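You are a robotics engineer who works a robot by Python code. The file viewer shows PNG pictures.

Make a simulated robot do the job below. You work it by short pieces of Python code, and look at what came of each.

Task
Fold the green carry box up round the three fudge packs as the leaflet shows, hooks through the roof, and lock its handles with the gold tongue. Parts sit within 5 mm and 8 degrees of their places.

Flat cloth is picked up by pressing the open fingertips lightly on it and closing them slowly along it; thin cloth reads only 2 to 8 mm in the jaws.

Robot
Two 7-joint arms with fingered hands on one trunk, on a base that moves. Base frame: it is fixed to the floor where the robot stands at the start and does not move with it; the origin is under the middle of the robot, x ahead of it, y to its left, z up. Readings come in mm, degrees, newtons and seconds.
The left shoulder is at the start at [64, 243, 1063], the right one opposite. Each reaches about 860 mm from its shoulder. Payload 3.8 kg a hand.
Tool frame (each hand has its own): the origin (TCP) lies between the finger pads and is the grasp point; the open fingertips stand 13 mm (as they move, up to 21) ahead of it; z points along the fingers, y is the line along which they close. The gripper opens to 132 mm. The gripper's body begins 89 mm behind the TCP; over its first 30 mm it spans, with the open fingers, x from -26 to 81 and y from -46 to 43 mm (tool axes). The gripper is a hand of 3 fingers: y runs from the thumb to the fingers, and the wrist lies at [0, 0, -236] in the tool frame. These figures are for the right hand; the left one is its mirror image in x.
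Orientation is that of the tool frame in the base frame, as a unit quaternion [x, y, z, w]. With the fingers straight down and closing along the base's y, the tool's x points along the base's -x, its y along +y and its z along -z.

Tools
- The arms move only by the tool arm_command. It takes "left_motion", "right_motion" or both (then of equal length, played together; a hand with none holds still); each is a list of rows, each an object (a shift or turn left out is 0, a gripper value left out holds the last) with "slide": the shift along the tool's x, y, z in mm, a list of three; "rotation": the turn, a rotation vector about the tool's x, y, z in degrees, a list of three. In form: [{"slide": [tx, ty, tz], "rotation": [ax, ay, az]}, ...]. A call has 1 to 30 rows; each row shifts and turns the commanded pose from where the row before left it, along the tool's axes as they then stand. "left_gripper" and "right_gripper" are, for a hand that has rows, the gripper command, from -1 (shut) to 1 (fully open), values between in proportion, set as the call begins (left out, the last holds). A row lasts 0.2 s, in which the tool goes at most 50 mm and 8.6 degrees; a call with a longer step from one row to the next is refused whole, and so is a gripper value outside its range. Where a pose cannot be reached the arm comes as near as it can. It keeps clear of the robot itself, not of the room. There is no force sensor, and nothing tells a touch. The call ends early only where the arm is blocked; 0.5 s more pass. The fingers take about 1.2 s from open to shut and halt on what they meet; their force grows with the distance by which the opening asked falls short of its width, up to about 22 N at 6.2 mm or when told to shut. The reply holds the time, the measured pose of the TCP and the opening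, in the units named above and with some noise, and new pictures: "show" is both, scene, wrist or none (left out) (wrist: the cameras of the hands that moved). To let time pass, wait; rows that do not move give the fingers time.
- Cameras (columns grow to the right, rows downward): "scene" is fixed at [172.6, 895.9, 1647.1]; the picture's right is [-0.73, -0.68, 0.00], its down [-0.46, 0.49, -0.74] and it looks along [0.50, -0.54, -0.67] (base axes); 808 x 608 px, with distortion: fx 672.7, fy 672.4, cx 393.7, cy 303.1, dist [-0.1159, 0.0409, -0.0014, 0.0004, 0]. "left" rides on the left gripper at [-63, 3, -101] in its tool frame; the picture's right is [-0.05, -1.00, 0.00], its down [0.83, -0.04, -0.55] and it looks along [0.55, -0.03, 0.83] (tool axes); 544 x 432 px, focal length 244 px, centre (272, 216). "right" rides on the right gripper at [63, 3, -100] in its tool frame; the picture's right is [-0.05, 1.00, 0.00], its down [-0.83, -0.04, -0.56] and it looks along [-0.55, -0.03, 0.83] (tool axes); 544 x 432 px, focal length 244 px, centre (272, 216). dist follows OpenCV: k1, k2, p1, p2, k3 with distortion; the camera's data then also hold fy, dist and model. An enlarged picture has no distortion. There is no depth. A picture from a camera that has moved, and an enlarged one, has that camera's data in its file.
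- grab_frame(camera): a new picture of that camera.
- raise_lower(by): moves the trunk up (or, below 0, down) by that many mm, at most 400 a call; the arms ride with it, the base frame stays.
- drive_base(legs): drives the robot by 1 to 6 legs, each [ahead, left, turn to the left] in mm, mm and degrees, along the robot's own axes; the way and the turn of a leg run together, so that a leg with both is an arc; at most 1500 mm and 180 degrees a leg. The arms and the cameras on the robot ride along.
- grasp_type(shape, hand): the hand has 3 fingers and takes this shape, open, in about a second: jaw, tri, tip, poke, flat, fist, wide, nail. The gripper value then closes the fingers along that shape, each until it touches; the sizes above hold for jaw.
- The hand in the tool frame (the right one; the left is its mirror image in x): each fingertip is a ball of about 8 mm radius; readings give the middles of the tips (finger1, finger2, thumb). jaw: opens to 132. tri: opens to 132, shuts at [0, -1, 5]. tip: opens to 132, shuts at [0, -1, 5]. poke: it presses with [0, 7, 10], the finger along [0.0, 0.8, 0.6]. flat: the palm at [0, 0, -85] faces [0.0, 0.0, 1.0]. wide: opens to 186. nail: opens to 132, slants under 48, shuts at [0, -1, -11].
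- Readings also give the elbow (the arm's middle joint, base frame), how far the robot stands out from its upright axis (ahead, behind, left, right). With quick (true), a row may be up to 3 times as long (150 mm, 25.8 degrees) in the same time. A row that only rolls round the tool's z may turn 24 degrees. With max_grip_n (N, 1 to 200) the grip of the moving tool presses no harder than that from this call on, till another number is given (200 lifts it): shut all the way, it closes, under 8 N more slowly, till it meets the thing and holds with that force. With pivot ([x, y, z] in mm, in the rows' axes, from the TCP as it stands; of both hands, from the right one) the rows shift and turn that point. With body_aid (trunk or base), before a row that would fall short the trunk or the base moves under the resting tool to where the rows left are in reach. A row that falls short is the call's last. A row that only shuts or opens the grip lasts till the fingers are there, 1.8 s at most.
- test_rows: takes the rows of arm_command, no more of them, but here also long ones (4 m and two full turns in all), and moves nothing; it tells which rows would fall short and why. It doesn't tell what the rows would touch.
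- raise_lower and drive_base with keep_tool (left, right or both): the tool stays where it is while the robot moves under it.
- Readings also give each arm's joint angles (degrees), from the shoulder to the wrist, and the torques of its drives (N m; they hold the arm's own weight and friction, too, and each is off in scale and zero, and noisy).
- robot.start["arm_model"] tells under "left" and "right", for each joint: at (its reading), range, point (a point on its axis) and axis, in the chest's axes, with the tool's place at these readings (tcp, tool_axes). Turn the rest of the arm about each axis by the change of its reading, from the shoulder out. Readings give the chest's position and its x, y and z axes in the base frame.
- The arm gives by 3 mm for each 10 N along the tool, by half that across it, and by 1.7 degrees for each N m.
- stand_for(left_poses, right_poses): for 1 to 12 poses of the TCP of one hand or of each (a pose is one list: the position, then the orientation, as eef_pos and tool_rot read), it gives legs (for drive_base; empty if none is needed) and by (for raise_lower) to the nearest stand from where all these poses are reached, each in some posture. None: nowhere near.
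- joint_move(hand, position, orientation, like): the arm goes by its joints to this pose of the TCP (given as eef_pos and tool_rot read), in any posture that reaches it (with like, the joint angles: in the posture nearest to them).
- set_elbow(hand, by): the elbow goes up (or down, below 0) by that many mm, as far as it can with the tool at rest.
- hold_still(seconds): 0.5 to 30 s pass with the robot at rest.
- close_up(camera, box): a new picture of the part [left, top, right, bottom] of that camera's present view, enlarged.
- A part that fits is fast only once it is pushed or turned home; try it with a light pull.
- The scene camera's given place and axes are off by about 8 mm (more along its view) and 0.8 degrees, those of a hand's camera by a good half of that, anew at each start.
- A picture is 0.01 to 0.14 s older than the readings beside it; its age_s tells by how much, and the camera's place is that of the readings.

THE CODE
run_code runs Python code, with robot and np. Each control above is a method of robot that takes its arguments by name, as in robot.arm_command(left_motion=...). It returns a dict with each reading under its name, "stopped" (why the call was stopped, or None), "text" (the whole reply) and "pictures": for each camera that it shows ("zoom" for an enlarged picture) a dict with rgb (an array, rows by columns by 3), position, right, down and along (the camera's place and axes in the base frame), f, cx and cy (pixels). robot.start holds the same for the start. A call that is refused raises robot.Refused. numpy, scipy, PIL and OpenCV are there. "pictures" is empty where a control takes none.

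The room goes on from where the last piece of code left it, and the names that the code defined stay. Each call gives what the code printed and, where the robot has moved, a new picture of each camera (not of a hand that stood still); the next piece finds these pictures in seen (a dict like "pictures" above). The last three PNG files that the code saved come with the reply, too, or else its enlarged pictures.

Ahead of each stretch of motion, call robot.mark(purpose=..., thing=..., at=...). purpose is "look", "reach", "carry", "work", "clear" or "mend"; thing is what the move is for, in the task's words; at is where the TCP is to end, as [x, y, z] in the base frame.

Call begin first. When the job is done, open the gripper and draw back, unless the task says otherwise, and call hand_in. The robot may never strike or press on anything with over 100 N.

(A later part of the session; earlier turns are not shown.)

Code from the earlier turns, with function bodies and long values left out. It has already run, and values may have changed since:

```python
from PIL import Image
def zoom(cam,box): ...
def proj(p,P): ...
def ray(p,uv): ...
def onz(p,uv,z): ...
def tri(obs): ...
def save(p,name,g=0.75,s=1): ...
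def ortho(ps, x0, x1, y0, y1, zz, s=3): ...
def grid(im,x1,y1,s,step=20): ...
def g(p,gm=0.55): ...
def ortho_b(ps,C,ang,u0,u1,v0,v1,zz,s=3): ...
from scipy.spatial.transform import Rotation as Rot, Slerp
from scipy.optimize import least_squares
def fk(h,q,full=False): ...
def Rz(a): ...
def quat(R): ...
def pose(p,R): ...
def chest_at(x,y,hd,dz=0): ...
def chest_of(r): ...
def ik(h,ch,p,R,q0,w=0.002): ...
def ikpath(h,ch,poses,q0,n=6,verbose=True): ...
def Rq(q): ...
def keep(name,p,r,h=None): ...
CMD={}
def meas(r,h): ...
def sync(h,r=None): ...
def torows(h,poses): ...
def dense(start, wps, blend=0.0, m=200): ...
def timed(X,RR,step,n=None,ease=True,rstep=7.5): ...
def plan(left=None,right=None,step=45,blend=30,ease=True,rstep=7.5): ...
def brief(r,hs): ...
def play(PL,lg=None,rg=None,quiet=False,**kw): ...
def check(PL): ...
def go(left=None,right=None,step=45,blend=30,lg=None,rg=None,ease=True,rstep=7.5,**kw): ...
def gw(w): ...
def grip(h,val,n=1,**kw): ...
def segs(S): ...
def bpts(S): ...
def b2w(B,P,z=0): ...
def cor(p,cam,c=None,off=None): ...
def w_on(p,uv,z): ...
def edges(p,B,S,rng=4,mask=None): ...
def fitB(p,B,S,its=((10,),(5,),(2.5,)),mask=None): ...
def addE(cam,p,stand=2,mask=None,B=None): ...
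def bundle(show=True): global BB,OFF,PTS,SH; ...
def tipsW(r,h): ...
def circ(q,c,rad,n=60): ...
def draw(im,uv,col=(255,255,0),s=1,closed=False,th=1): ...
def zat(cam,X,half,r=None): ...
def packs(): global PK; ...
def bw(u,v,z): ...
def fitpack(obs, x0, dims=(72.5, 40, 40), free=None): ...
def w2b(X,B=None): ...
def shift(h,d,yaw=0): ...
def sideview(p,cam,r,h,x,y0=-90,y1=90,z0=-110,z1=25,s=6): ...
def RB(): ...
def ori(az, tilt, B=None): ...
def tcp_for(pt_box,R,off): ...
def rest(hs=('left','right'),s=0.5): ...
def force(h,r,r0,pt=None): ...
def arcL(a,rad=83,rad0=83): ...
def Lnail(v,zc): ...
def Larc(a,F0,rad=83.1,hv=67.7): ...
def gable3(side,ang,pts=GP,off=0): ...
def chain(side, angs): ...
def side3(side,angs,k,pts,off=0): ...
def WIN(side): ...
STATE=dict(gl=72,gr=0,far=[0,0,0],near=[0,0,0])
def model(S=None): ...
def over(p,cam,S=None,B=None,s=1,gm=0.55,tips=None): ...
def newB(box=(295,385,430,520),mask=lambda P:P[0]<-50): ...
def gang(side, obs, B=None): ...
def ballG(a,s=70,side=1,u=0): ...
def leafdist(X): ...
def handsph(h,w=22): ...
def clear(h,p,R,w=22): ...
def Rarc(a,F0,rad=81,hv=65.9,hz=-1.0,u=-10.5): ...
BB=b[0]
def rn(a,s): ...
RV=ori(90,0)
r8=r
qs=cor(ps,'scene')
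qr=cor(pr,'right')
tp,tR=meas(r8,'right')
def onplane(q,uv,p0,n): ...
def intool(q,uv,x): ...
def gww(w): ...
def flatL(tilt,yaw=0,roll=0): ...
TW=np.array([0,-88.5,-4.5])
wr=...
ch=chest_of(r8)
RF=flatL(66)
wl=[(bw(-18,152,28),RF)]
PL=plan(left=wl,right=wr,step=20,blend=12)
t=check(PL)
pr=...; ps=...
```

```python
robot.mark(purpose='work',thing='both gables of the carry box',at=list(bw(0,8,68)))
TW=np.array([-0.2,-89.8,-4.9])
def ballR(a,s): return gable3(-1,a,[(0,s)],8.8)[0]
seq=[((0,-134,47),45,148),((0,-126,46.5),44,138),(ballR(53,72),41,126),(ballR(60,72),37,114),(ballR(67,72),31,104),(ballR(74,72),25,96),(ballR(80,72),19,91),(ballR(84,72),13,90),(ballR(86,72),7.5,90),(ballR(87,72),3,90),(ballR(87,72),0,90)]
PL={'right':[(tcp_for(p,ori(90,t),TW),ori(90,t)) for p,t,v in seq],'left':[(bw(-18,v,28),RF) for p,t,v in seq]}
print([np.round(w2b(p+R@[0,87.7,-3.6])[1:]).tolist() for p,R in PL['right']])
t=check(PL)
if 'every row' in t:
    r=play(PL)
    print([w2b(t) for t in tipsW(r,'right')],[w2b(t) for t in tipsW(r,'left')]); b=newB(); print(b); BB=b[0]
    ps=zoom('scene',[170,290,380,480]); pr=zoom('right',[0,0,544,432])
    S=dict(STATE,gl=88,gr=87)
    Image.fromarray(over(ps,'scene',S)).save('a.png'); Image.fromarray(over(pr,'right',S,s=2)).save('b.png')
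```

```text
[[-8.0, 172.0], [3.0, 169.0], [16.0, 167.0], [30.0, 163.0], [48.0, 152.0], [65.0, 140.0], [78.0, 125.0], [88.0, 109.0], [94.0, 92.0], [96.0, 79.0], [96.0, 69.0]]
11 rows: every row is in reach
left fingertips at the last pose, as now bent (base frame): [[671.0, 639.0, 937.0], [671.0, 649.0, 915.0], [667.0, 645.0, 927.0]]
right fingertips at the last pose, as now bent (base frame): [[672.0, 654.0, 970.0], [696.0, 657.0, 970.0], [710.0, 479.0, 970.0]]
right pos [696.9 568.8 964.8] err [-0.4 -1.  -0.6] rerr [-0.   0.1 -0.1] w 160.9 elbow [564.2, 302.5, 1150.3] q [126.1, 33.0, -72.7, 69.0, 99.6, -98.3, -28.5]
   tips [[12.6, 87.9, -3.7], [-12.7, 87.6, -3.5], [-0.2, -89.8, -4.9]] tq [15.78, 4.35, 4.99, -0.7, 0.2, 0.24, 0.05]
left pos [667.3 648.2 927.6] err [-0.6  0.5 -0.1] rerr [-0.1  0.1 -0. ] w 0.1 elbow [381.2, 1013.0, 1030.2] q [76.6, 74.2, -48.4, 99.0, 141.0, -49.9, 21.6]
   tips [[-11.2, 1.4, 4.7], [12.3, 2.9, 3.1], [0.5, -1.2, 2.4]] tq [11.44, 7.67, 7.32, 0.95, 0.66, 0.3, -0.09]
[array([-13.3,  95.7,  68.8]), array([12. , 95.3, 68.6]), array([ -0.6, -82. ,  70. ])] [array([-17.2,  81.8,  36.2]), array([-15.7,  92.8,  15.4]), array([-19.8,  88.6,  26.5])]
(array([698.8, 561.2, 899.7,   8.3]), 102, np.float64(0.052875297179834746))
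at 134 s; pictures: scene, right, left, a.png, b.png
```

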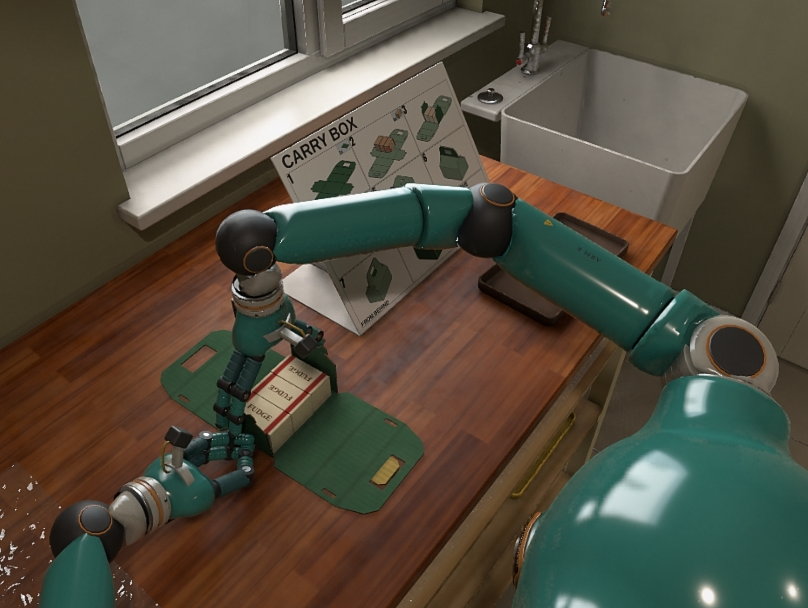

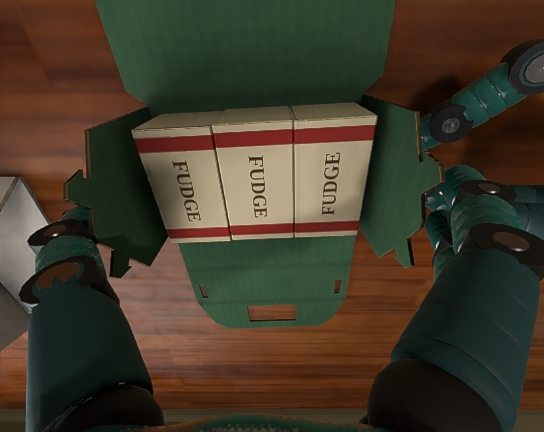

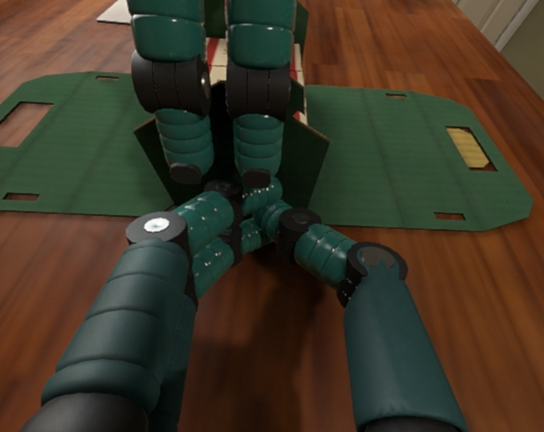

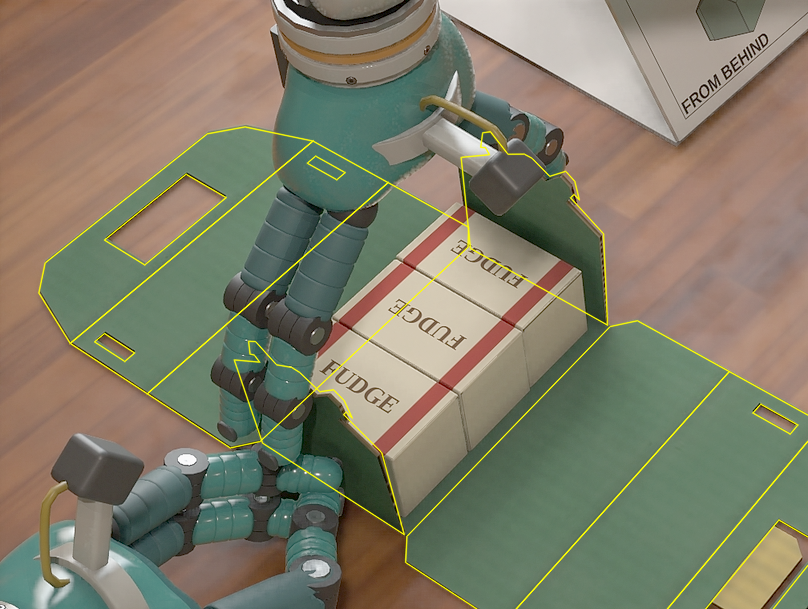

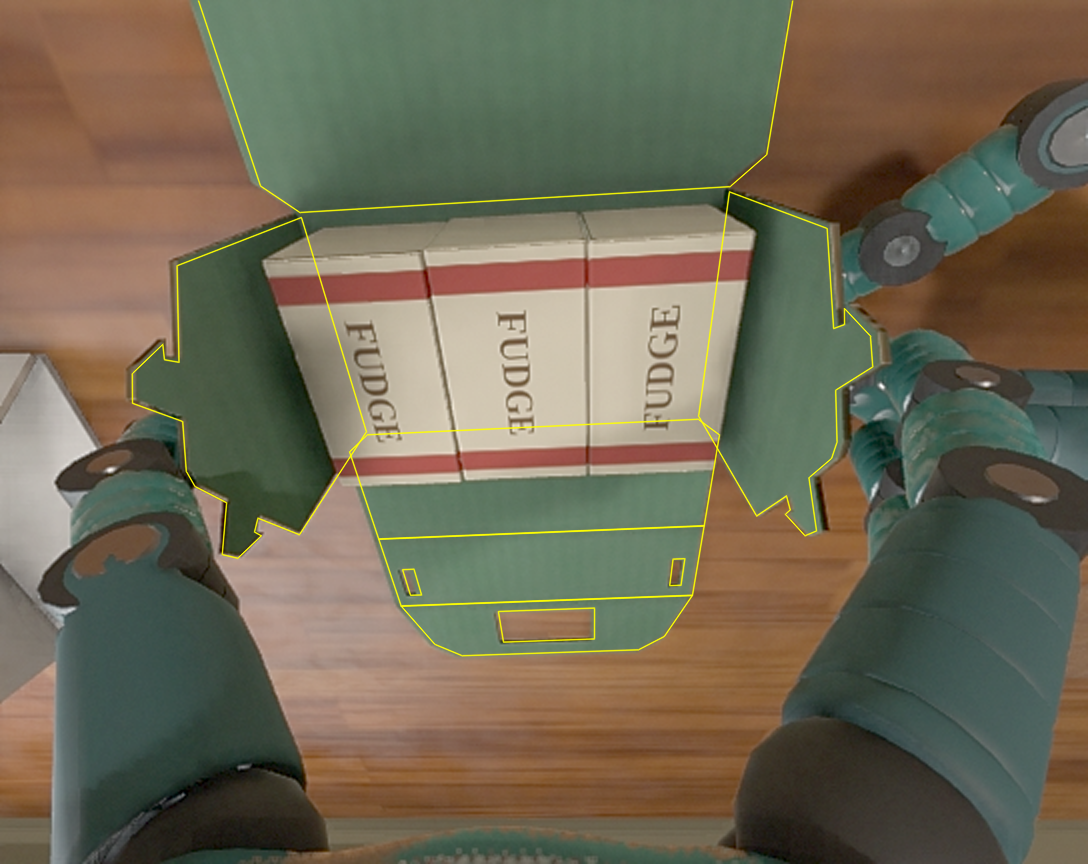

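```python
robot.mark(purpose='reach',thing='both gables of the carry box',at=list(bw(0,1.5,54)))
r=go(left=[(bw(-25,112,27),RF),(bw(-95,112,24),RF)],right=[(bw(0,6,64),RV),(bw(0.5,2.5,62),RV),(bw(0.5,2.2,53),RV)],step=14,blend=8,rg=gww(142))
print([w2b(t) for t in tipsW(r,'right')]); r10=r
pr=zoom('right',[0,0,544,432]); Image.fromarray(over(pr,'right',dict(STATE,gl=90,gr=90),s=2)).save('a.png')
```

```text
left pos [587.8 658.3 923.5] err [-0.8 -0.  -0.2] rerr [-0.1  0.1 -0.2] w 0.1 elbow [319.1, 1049.5, 1054.1] q [64.8, 86.0, -43.4, 116.3, 145.6, -42.0, 18.6]
   tips [[-11.2, 1.4, 4.7], [12.3, 2.9, 3.1], [0.5, -1.2, 2.4]] tq [9.66, 8.68, 6.8, 0.53, 0.5, 0.2, -0.01]
right pos [698.6 561.1 953.6] err [-0.3 -2.4  0.9] rerr [ 0.   0.  -0.1] w 126.8 elbow [568.6, 294.3, 1150.1] q [124.4, 33.9, -72.9, 70.5, 98.8, -97.3, -28.4]
   tips [[12.1, 70.6, 5.2], [-11.8, 69.1, 4.8], [-0.4, -77.4, 2.1]] tq [15.25, 3.98, 4.32, -1.56, 0.14, 0.0, 0.03]
[array([-12.2,  70.5,  48.7]), array([11.7, 69. , 49.1]), array([  0.2, -77.5,  51.8])]
at 136 s; pictures: scene, right, left, a.png
```

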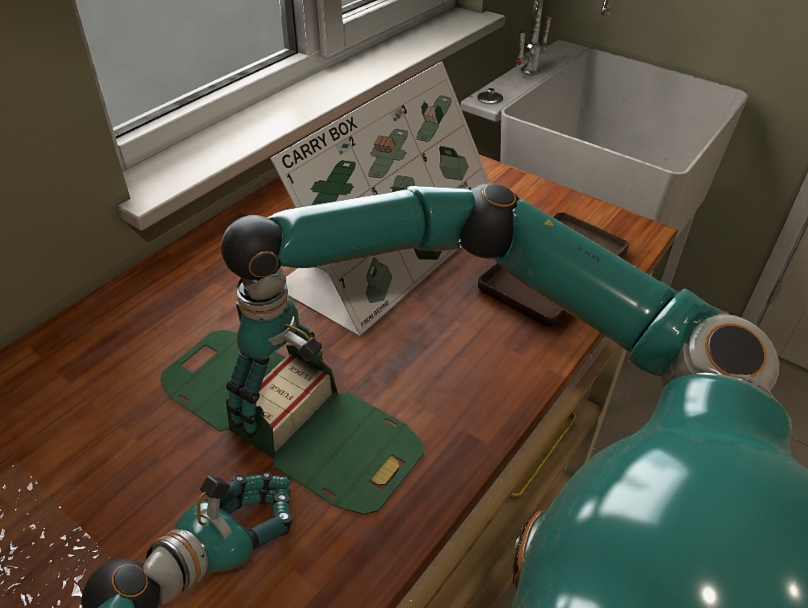

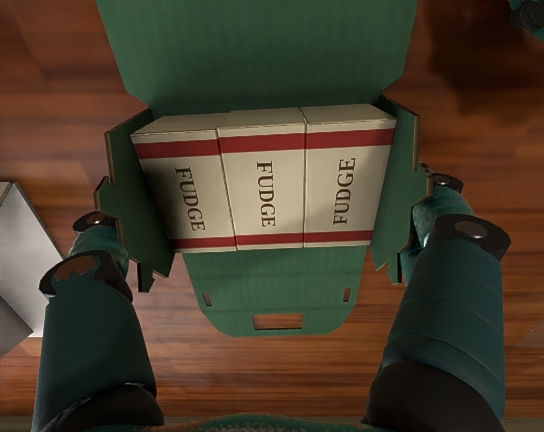

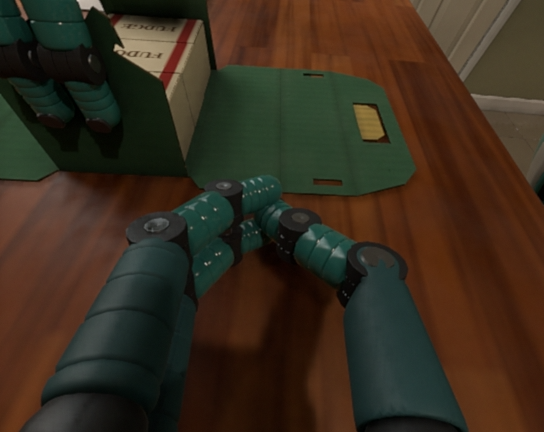

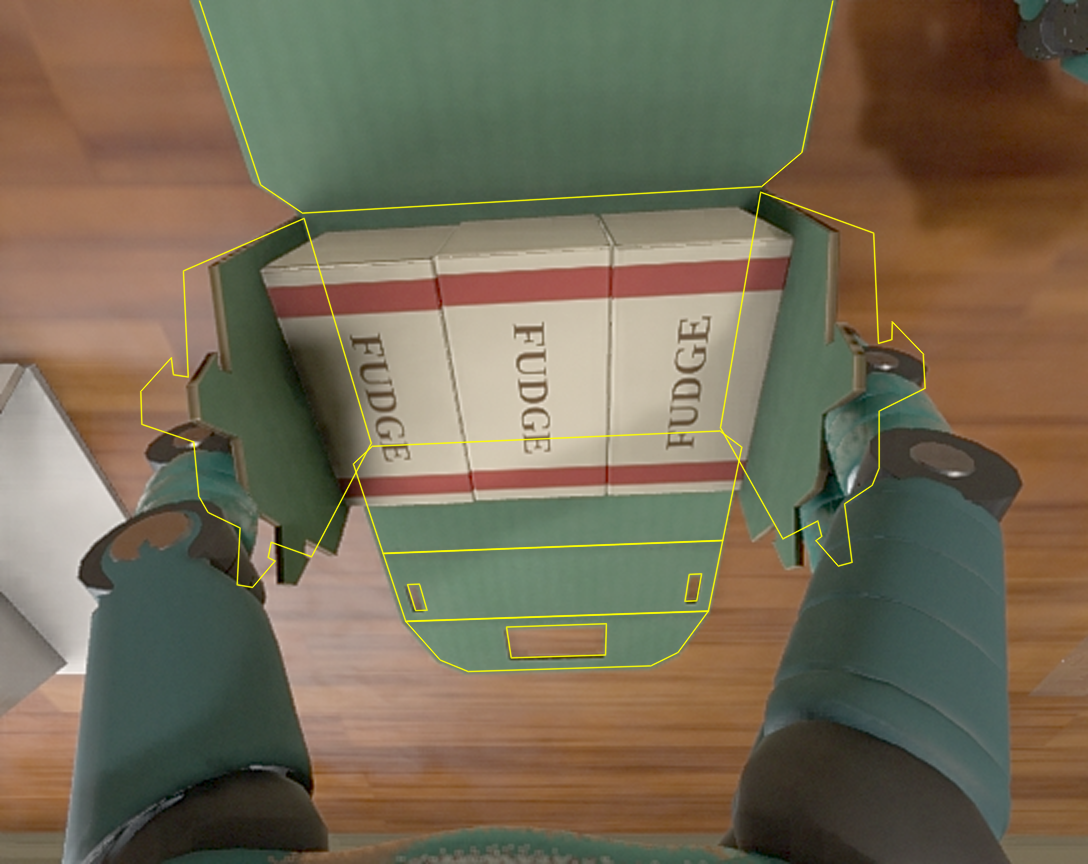

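```python
r=grip('right',gww(112),2)
pr0=zoom('right',[0,0,544,432])
robot.mark(purpose='work',thing='side walls of the carry box',at=list(bw(-20,2,112)))
r=go(right=[shift('right',(0,0,22))],step=6,blend=0)
print(force('right',r,r10))
pr=zoom('right',[0,0,544,432]); pl=zoom('left',[60,0,460,318])
```

```text
right pos [697.8 562.5 954.3] err [-1.1 -1.   1.6] rerr [ 0.1  0.  -0.1] w 123.5 elbow [568.6, 294.3, 1150.1] q [124.4, 33.9, -72.9, 70.6, 98.8, -97.1, -28.4]
   tips [[11.9, 69.1, 4.7], [-11.6, 68.9, 4.4], [-0.3, -70.1, 5.2]] tq [14.24, 5.14, 4.4, -0.64, -0.02, -0.33, 0.05]
right pos [699.4 562.6 976. ] err [ 0.5 -0.9  1.3] rerr [ 0.2  0.1 -0.2] w 122.8 elbow [566.8, 300.2, 1159.9] q [126.1, 33.6, -71.8, 68.7, 99.6, -99.3, -29.2]
   tips [[11.8, 66.0, 5.1], [-11.9, 66.6, 5.6], [0.6, -71.6, 5.1]] tq [17.34, 4.14, 5.97, -1.39, 0.13, 0.05, -0.01]
[ 0.2 -0.5 -4.4]
at 138 s; pictures: scene, right, 283_zoom.png, 285_zoom.png, 286_zoom.png
```

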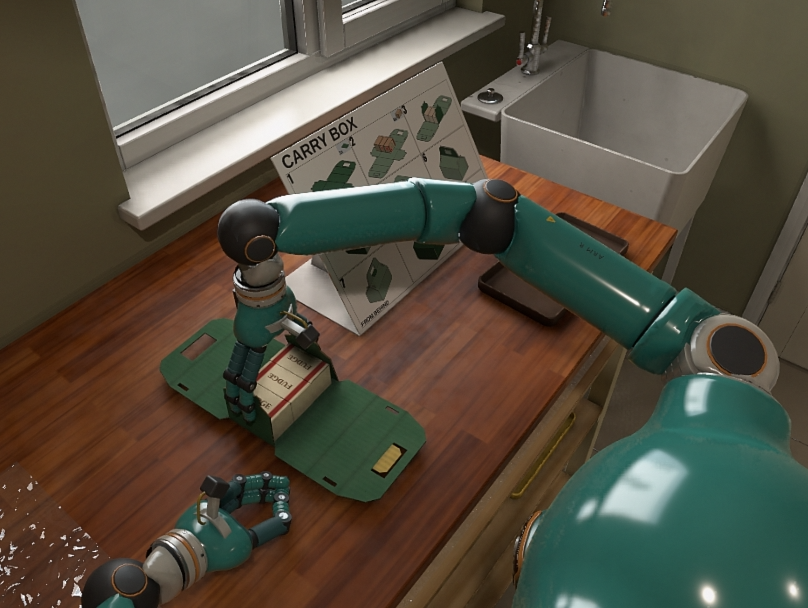

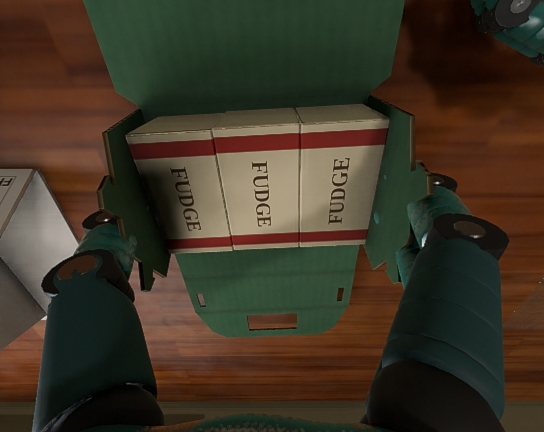

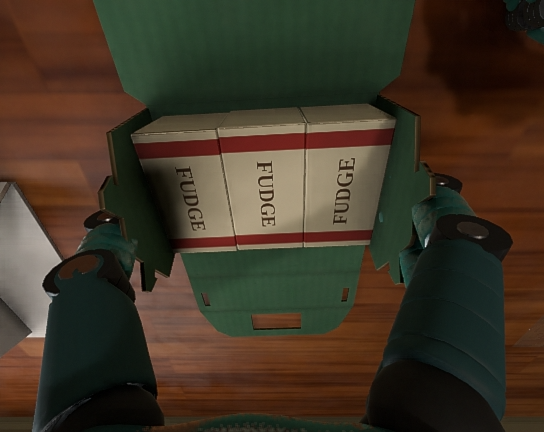

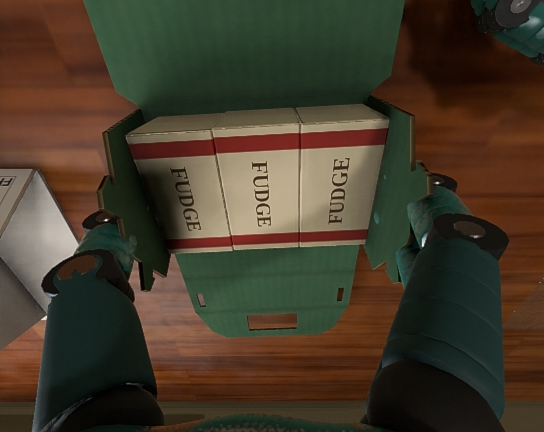

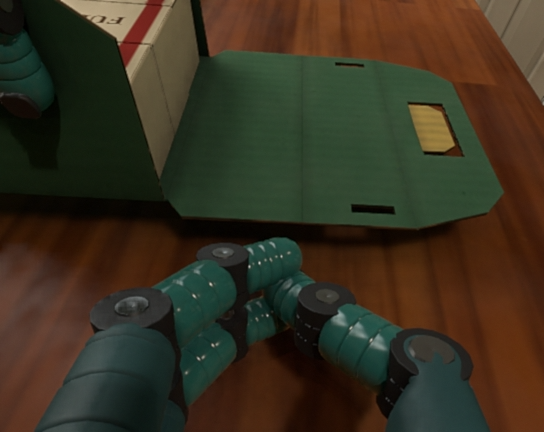

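```python
r=go(right=[shift('right',(-33,0,37))],left=[(bw(-130,108,24),RF)],step=12,blend=0)
ps=zoom('scene',[150,270,450,520]); pr=zoom('right',[0,0,544,432])
def fitpose(obs,B0,wz=0.0):
    # obs: (corrected pic, box point, uv); fits x,y,z,yaw
    def f(B): return np.r_[np.concatenate([(proj(q,b2w(B,np.array([pt],float)))[0]-uv)*np.linalg.norm(B0[:3]-q['position'])/q['f'] for q,pt,uv in obs]),wz*(B[2]-B0[2])]
    s=least_squares(f,B0); return s.x,np.round(s.fun[:-1],1)
BL=BB.copy(); BL[:3]=bw(-32,-1.5,58)
S=dict(STATE,gl=97,gr=98)
Image.fromarray(over(ps,'scene',S,BL)).save('a.png'); Image.fromarray(over(pr,'right',S,BL,s=2)).save('b.png')
pl=zoom('left',[0,0,544,432]); Image.fromarray(over(pl,'left',S,BL,s=2)).save('c.png')
```

```text
left pos [555.5 649.5 924.1] err [1.  0.2 0.4] rerr [-0.1  0.1  0. ] w 0.1 elbow [300.6, 1053.5, 1068.9] q [60.5, 90.1, -41.4, 123.9, 146.6, -37.2, 18.4]
   tips [[-11.2, 1.4, 4.7], [12.3, 2.9, 3.1], [0.5, -1.2, 2.4]] tq [7.91, 8.77, 6.42, 0.4, 0.47, 0.19, -0.06]
right pos [ 667.   555.  1011.7] err [ 0.7 -3.7  0. ] rerr [ 0.2  0.  -0.2] w 122.4 elbow [564.1, 285.2, 1175.8] q [128.5, 36.8, -68.9, 75.9, 102.6, -102.7, -23.3]
   tips [[12.0, 65.6, 5.9], [-12.0, 64.4, 6.0], [-0.3, -72.8, 3.3]] tq [17.6, 4.47, 6.09, -1.92, 0.17, -0.02, -0.04]
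at 140 s; pictures: scene, right, left, a.png, b.png, c.png
```

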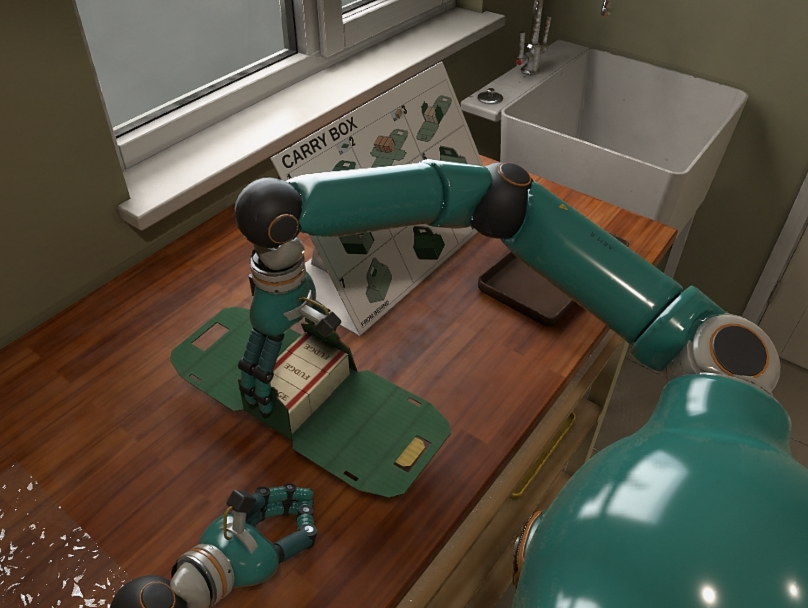

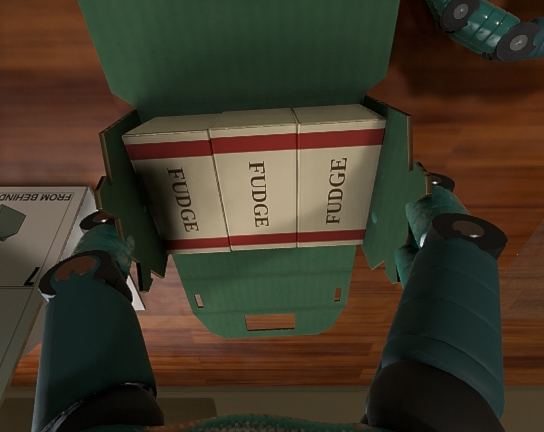

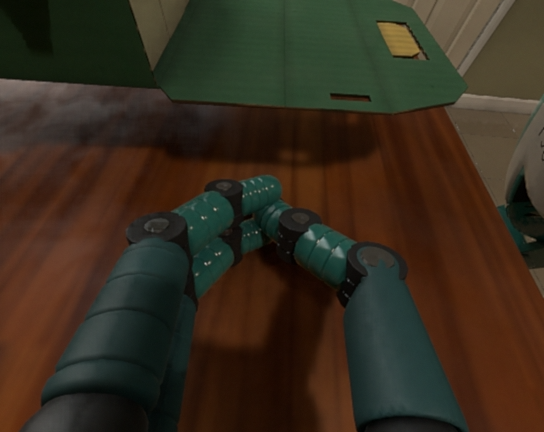

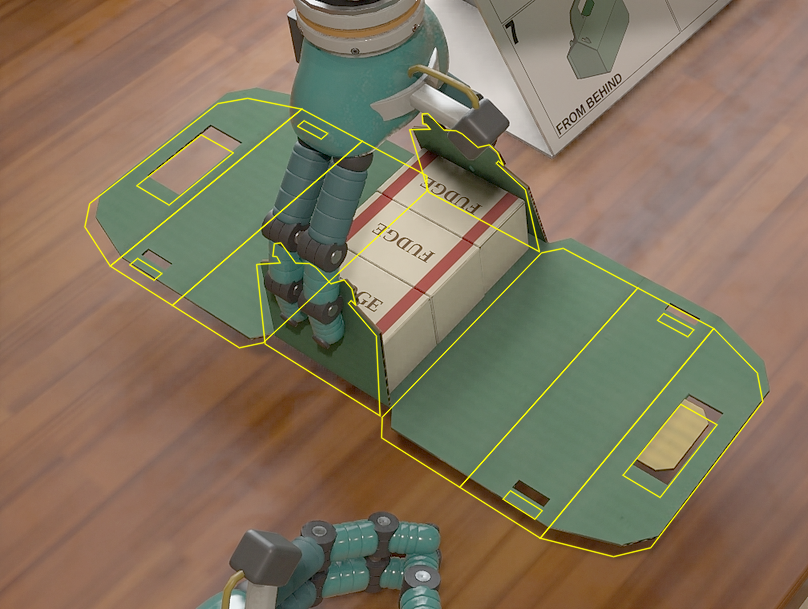

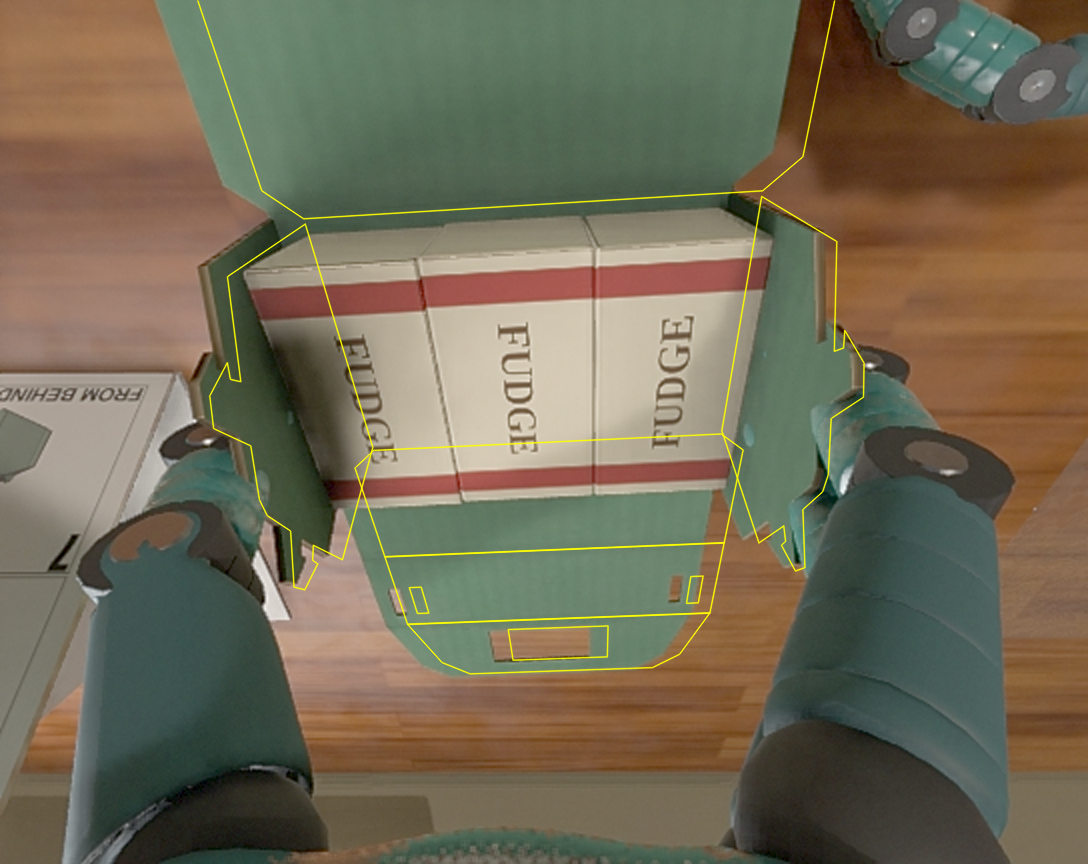

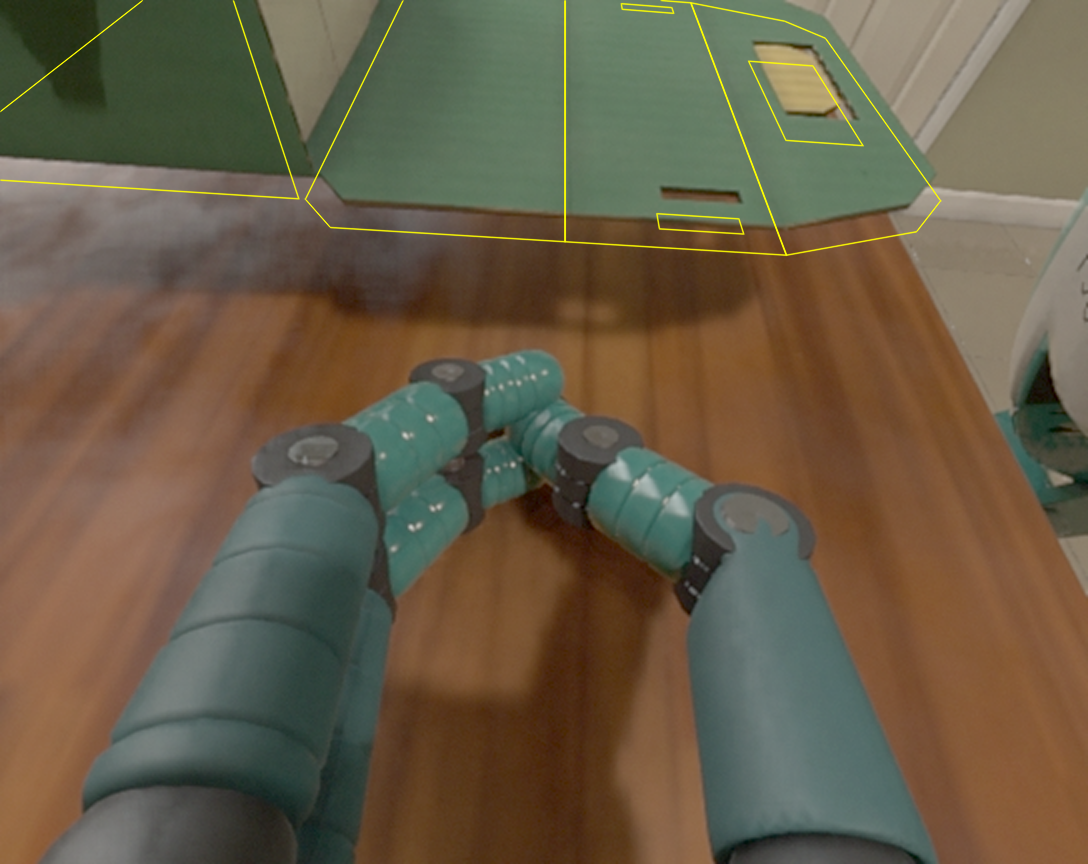

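```python
BL[:3]=bw(-32,-9,59)
robot.mark(purpose='work',thing='near side wall of the carry box',at=list(bw(-129,62,90)))
r=go(left=[(bw(-138,64,25),RF),(bw(-143,62,50),RF),(bw(-139,62,72),RF),(bw(-129,62,90),RF)],step=16,blend=8)
brief(r,['right'])
ps=zoom('scene',[150,250,450,500]); pl=zoom('left',[0,0,544,432])
S=dict(STATE,gl=97,gr=98,near=[65,65,65])
Image.fromarray(over(ps,'scene',S,BL)).save('a.png'); Image.fromarray(over(pl,'left',S,BL,s=2)).save('c.png')
```

```text
left pos [561.1 604.8 988.8] err [-1.1  0.9 -0.9] rerr [-0.2  0.1 -0.1] w 0.1 elbow [330.4, 1043.6, 1085.2] q [76.6, 87.6, -45.5, 126.7, 138.9, -35.7, 37.7]
   tips [[-11.2, 1.4, 4.7], [12.3, 2.9, 3.1], [0.5, -1.2, 2.4]] tq [9.53, 7.01, 7.26, -0.16, 0.4, 0.98, -0.08]
right pos [ 666.9  555.4 1011.5] err [ 0.6 -3.3 -0.2] rerr [ 0.3  0.3 -0.3] w 122.0 elbow [564.1, 285.2, 1175.8] q [128.3, 36.7, -68.9, 75.8, 102.7, -102.6, -23.4]
   tips [[12.4, 63.8, 6.7], [-12.7, 62.6, 6.1], [0.0, -74.3, 4.2]] tq [17.3, 3.83, 6.06, -0.88, 0.34, 0.17, 0.05]
at 142 s; pictures: scene, left, a.png, c.png
```

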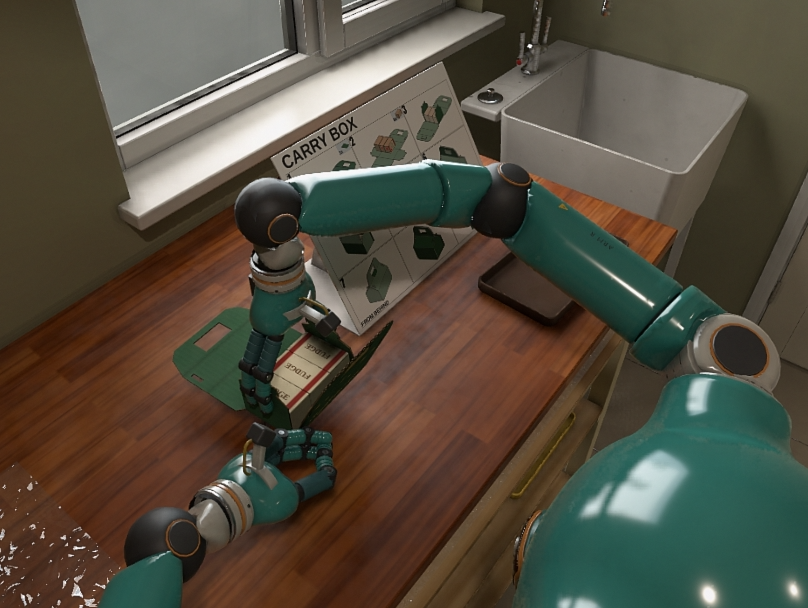

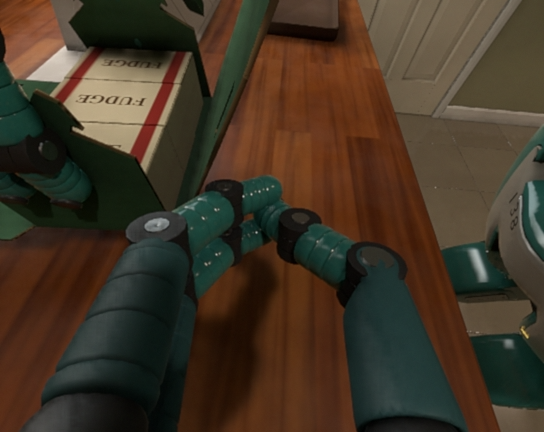

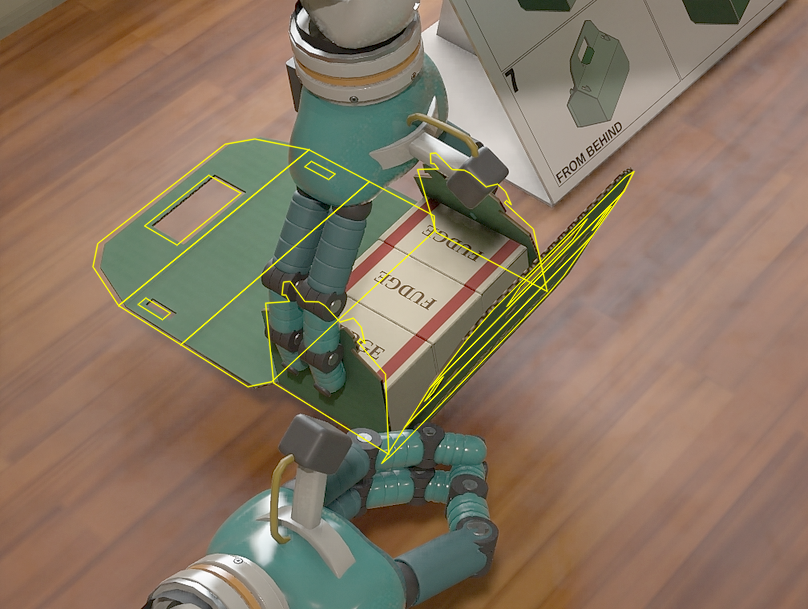

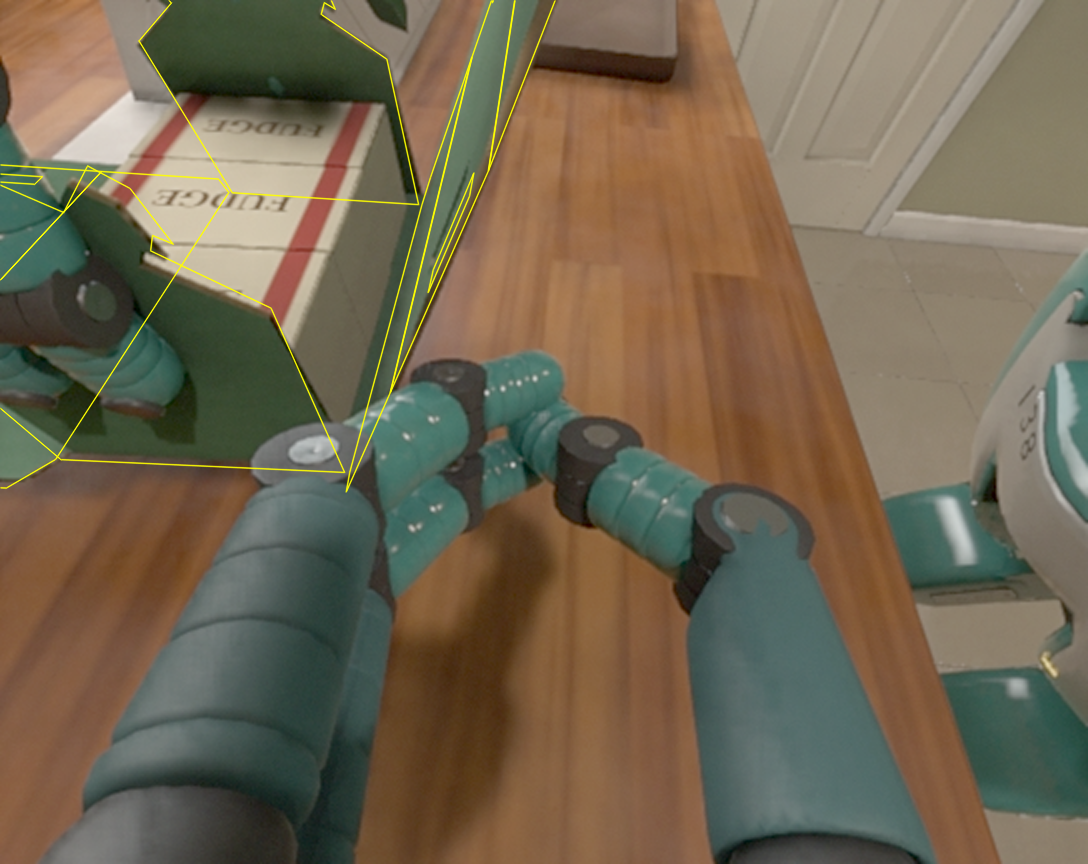

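```python
robot.mark(purpose='work',thing='far side wall of the carry box',at=list(bw(42,59,110)))
PL=plan(left=[(bw(-139,62,70),RF),(bw(-138,64,42),RF),(bw(-110,66,25),RF),(bw(30,63,25),RF),(bw(64,60,32),RF),(bw(70,59,58),RF),(bw(63,59,84),RF),(bw(52,59,101),RF),(bw(42,59,110),RF)],step=24,blend=10)
t=check(PL)
if 'every row' in t:
    r=play(PL); brief(r,['right'])
    ps=zoom('scene',[150,250,450,500]); pl=zoom('left',[0,0,544,432]); pr=zoom('right',[0,0,544,432])
    BL[:3]=bw(-32,-13,59)
    S=dict(STATE,gl=97,gr=98,near=[25,25,25],far=[85,85,85])
    Image.fromarray(over(ps,'scene',S,BL)).save('a.png'); Image.fromarray(over(pl,'left',S,BL,s=2)).save('c.png'); Image.fromarray(over(pr,'right',S,BL,s=2)).save('b.png')
```

```text
16 rows: every row is in reach
left fingertips at the last pose, as now bent (base frame): [[735.0, 617.0, 1019.0], [735.0, 627.0, 997.0], [731.0, 623.0, 1009.0]]
left pos [ 731.1  625.7 1009.5] err [-0.7  0.  -0.2] rerr [-0.1  0.1 -0. ] w 0.1 elbow [439.0, 974.6, 1055.8] q [92.8, 66.5, -50.5, 84.0, 138.9, -58.9, 29.5]
   tips [[-11.2, 1.4, 4.7], [12.3, 2.9, 3.1], [0.5, -1.2, 2.4]] tq [15.09, 5.3, 7.89, 1.5, 1.09, 0.39, -0.04]
right pos [ 666.7  554.8 1011.8] err [ 0.4 -3.9  0.1] rerr [ 0.4 -0.1 -0.4] w 121.8 elbow [566.5, 282.6, 1179.6] q [129.7, 37.4, -69.9, 76.2, 103.6, -102.1, -23.1]
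   tips [[11.8, 63.2, 7.0], [-13.0, 61.8, 7.4], [-0.7, -75.1, 3.1]] tq [16.4, 3.04, 6.63, -1.64, 0.23, 0.56, -0.06]
at 147 s; pictures: scene, left, a.png, c.png, b.png
```

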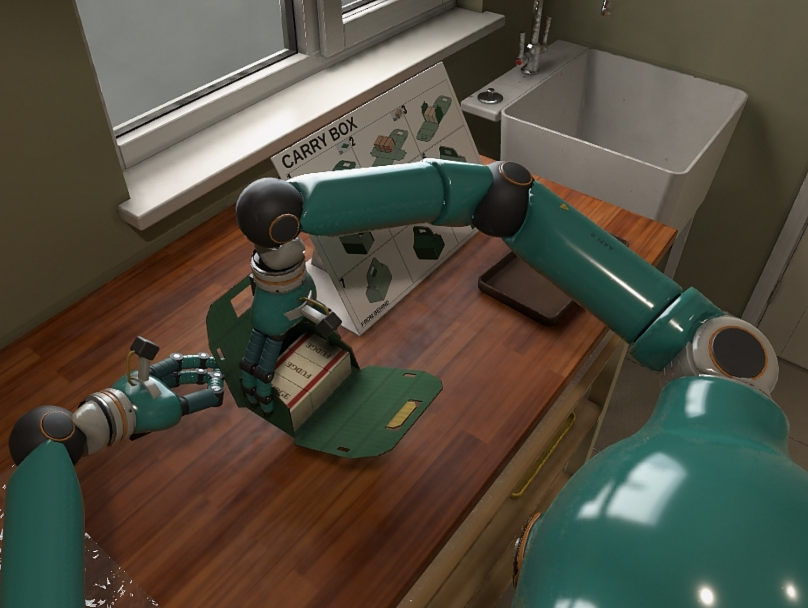

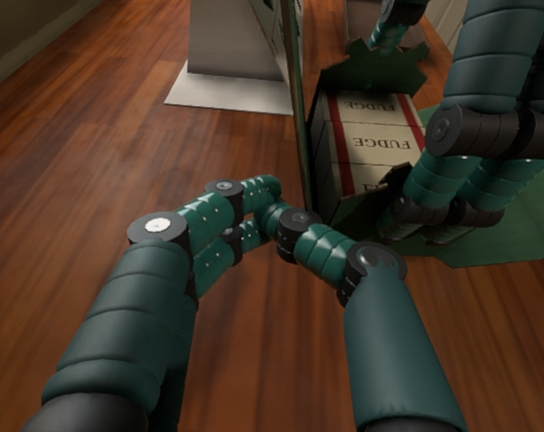

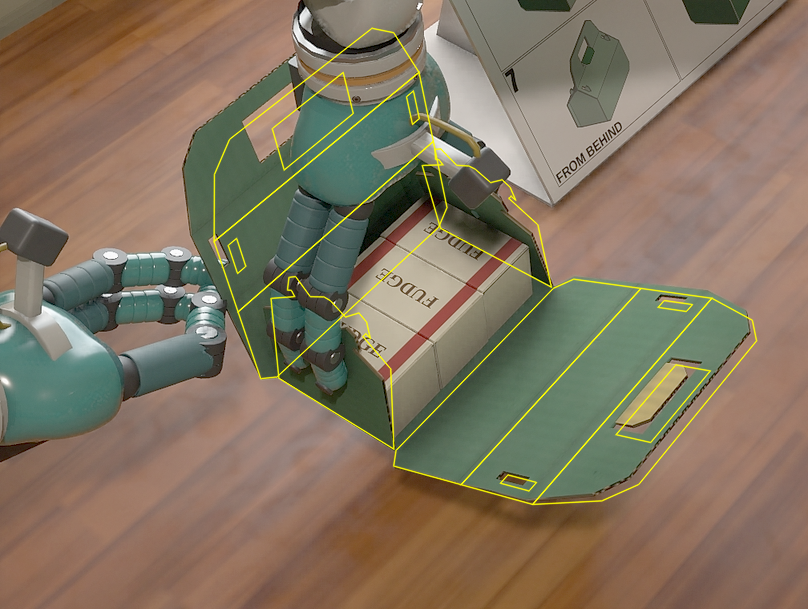

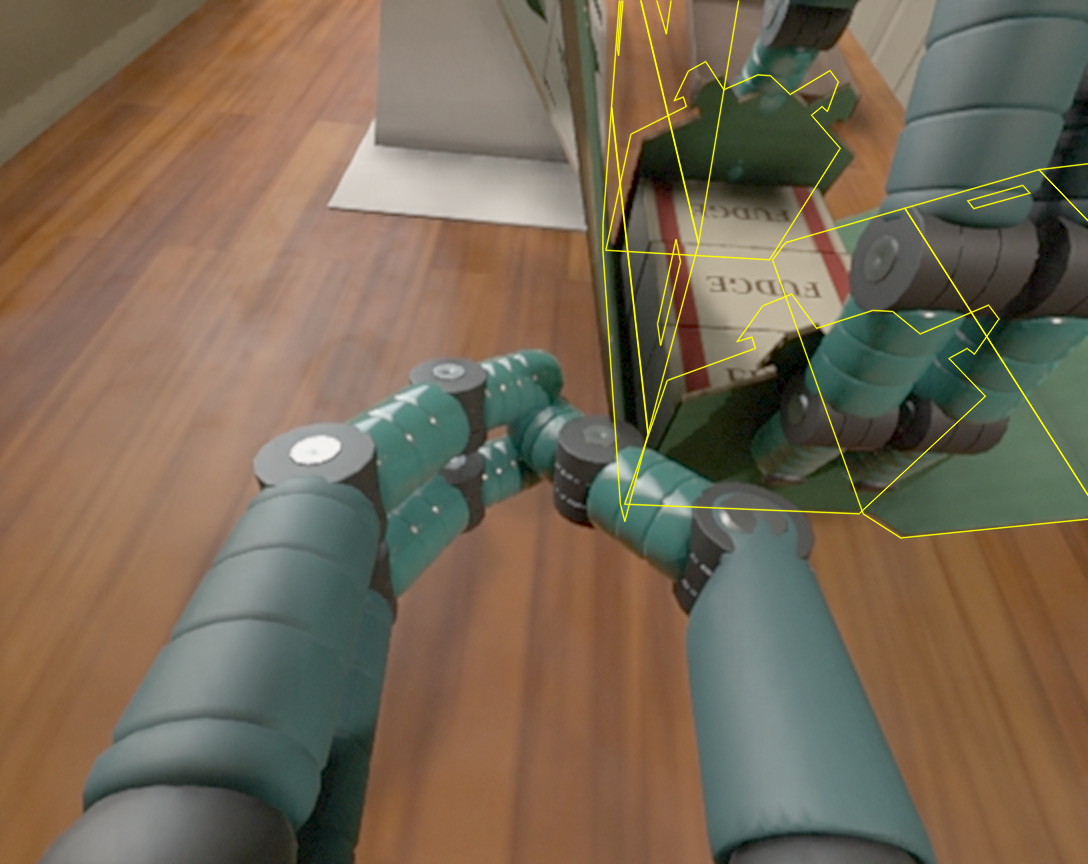

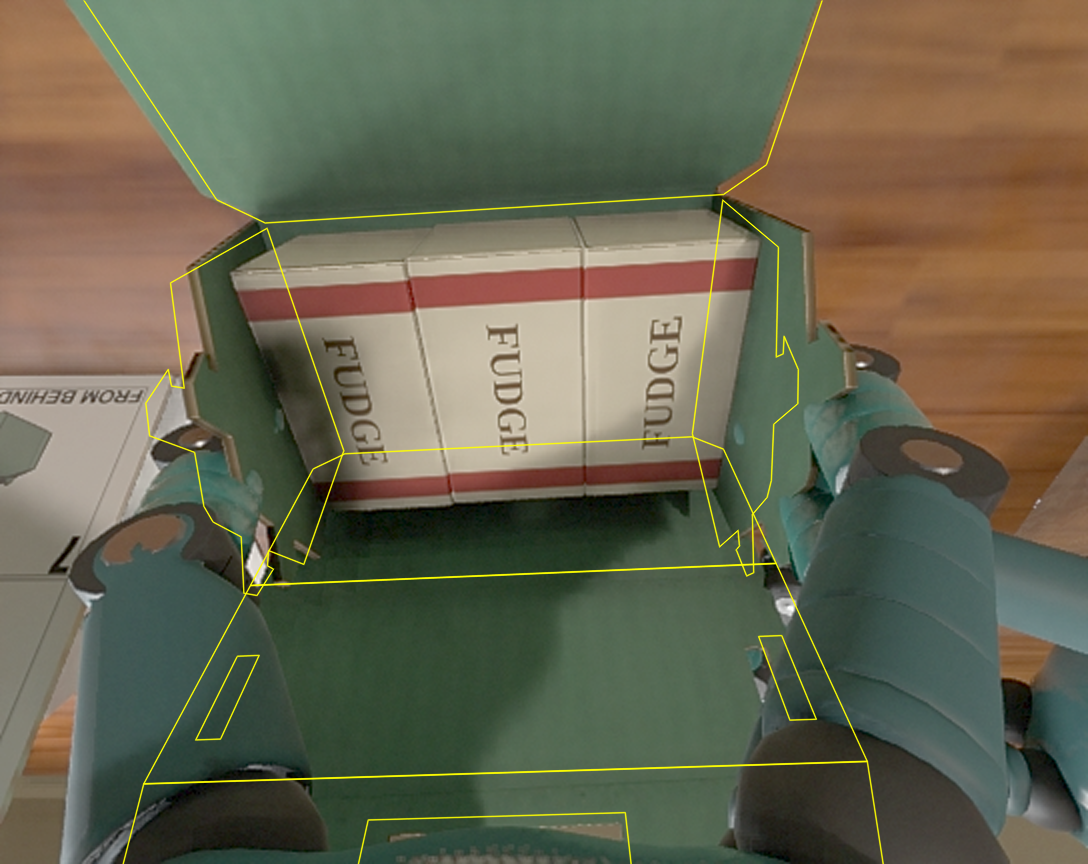

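```python
robot.mark(purpose='carry',thing='carry box',at=list(bw(-32,8,54)))
r=go(left=[(bw(58,59,92),RF),(bw(70,62,66),RF),(bw(78,100,62),RF),(bw(78,135,64),RF)],step=24,blend=10,quiet=True)
r=go(right=[shift('right',(0,8,-45)),shift('right',(0,8,-57.5))],step=14,blend=5)
print(force('right',r,r10))
ps=zoom('scene',[170,300,450,520]); pl=zoom('left',[0,0,544,432]); pr=zoom('right',[0,0,544,432])
BL[:3]=bw(-32,-5,0)
S=dict(STATE,gl=97,gr=98,near=[28,28,28],far=[38,38,38])
Image.fromarray(over(ps,'scene',S,BL)).save('a.png'); Image.fromarray(over(pl,'left',S,BL,s=2)).save('c.png'); Image.fromarray(over(pr,'right',S,BL,s=2)).save('b.png')
```

```text
right pos [664.8 565.4 955.3] err [-0.3 -1.2  1.1] rerr [ 0.3  0.  -0.3] w 122.1 elbow [569.6, 284.7, 1145.5] q [124.3, 35.8, -71.3, 79.3, 99.6, -97.4, -21.2]
   tips [[11.8, 63.2, 7.0], [-13.0, 61.8, 7.4], [-0.7, -75.1, 3.1]] tq [15.29, 3.8, 5.42, -0.71, 0.21, 0.23, -0.06]
[ 0.6 -1.3 -1.1]
at 151 s; pictures: scene, right, left, a.png, c.png, b.png
```

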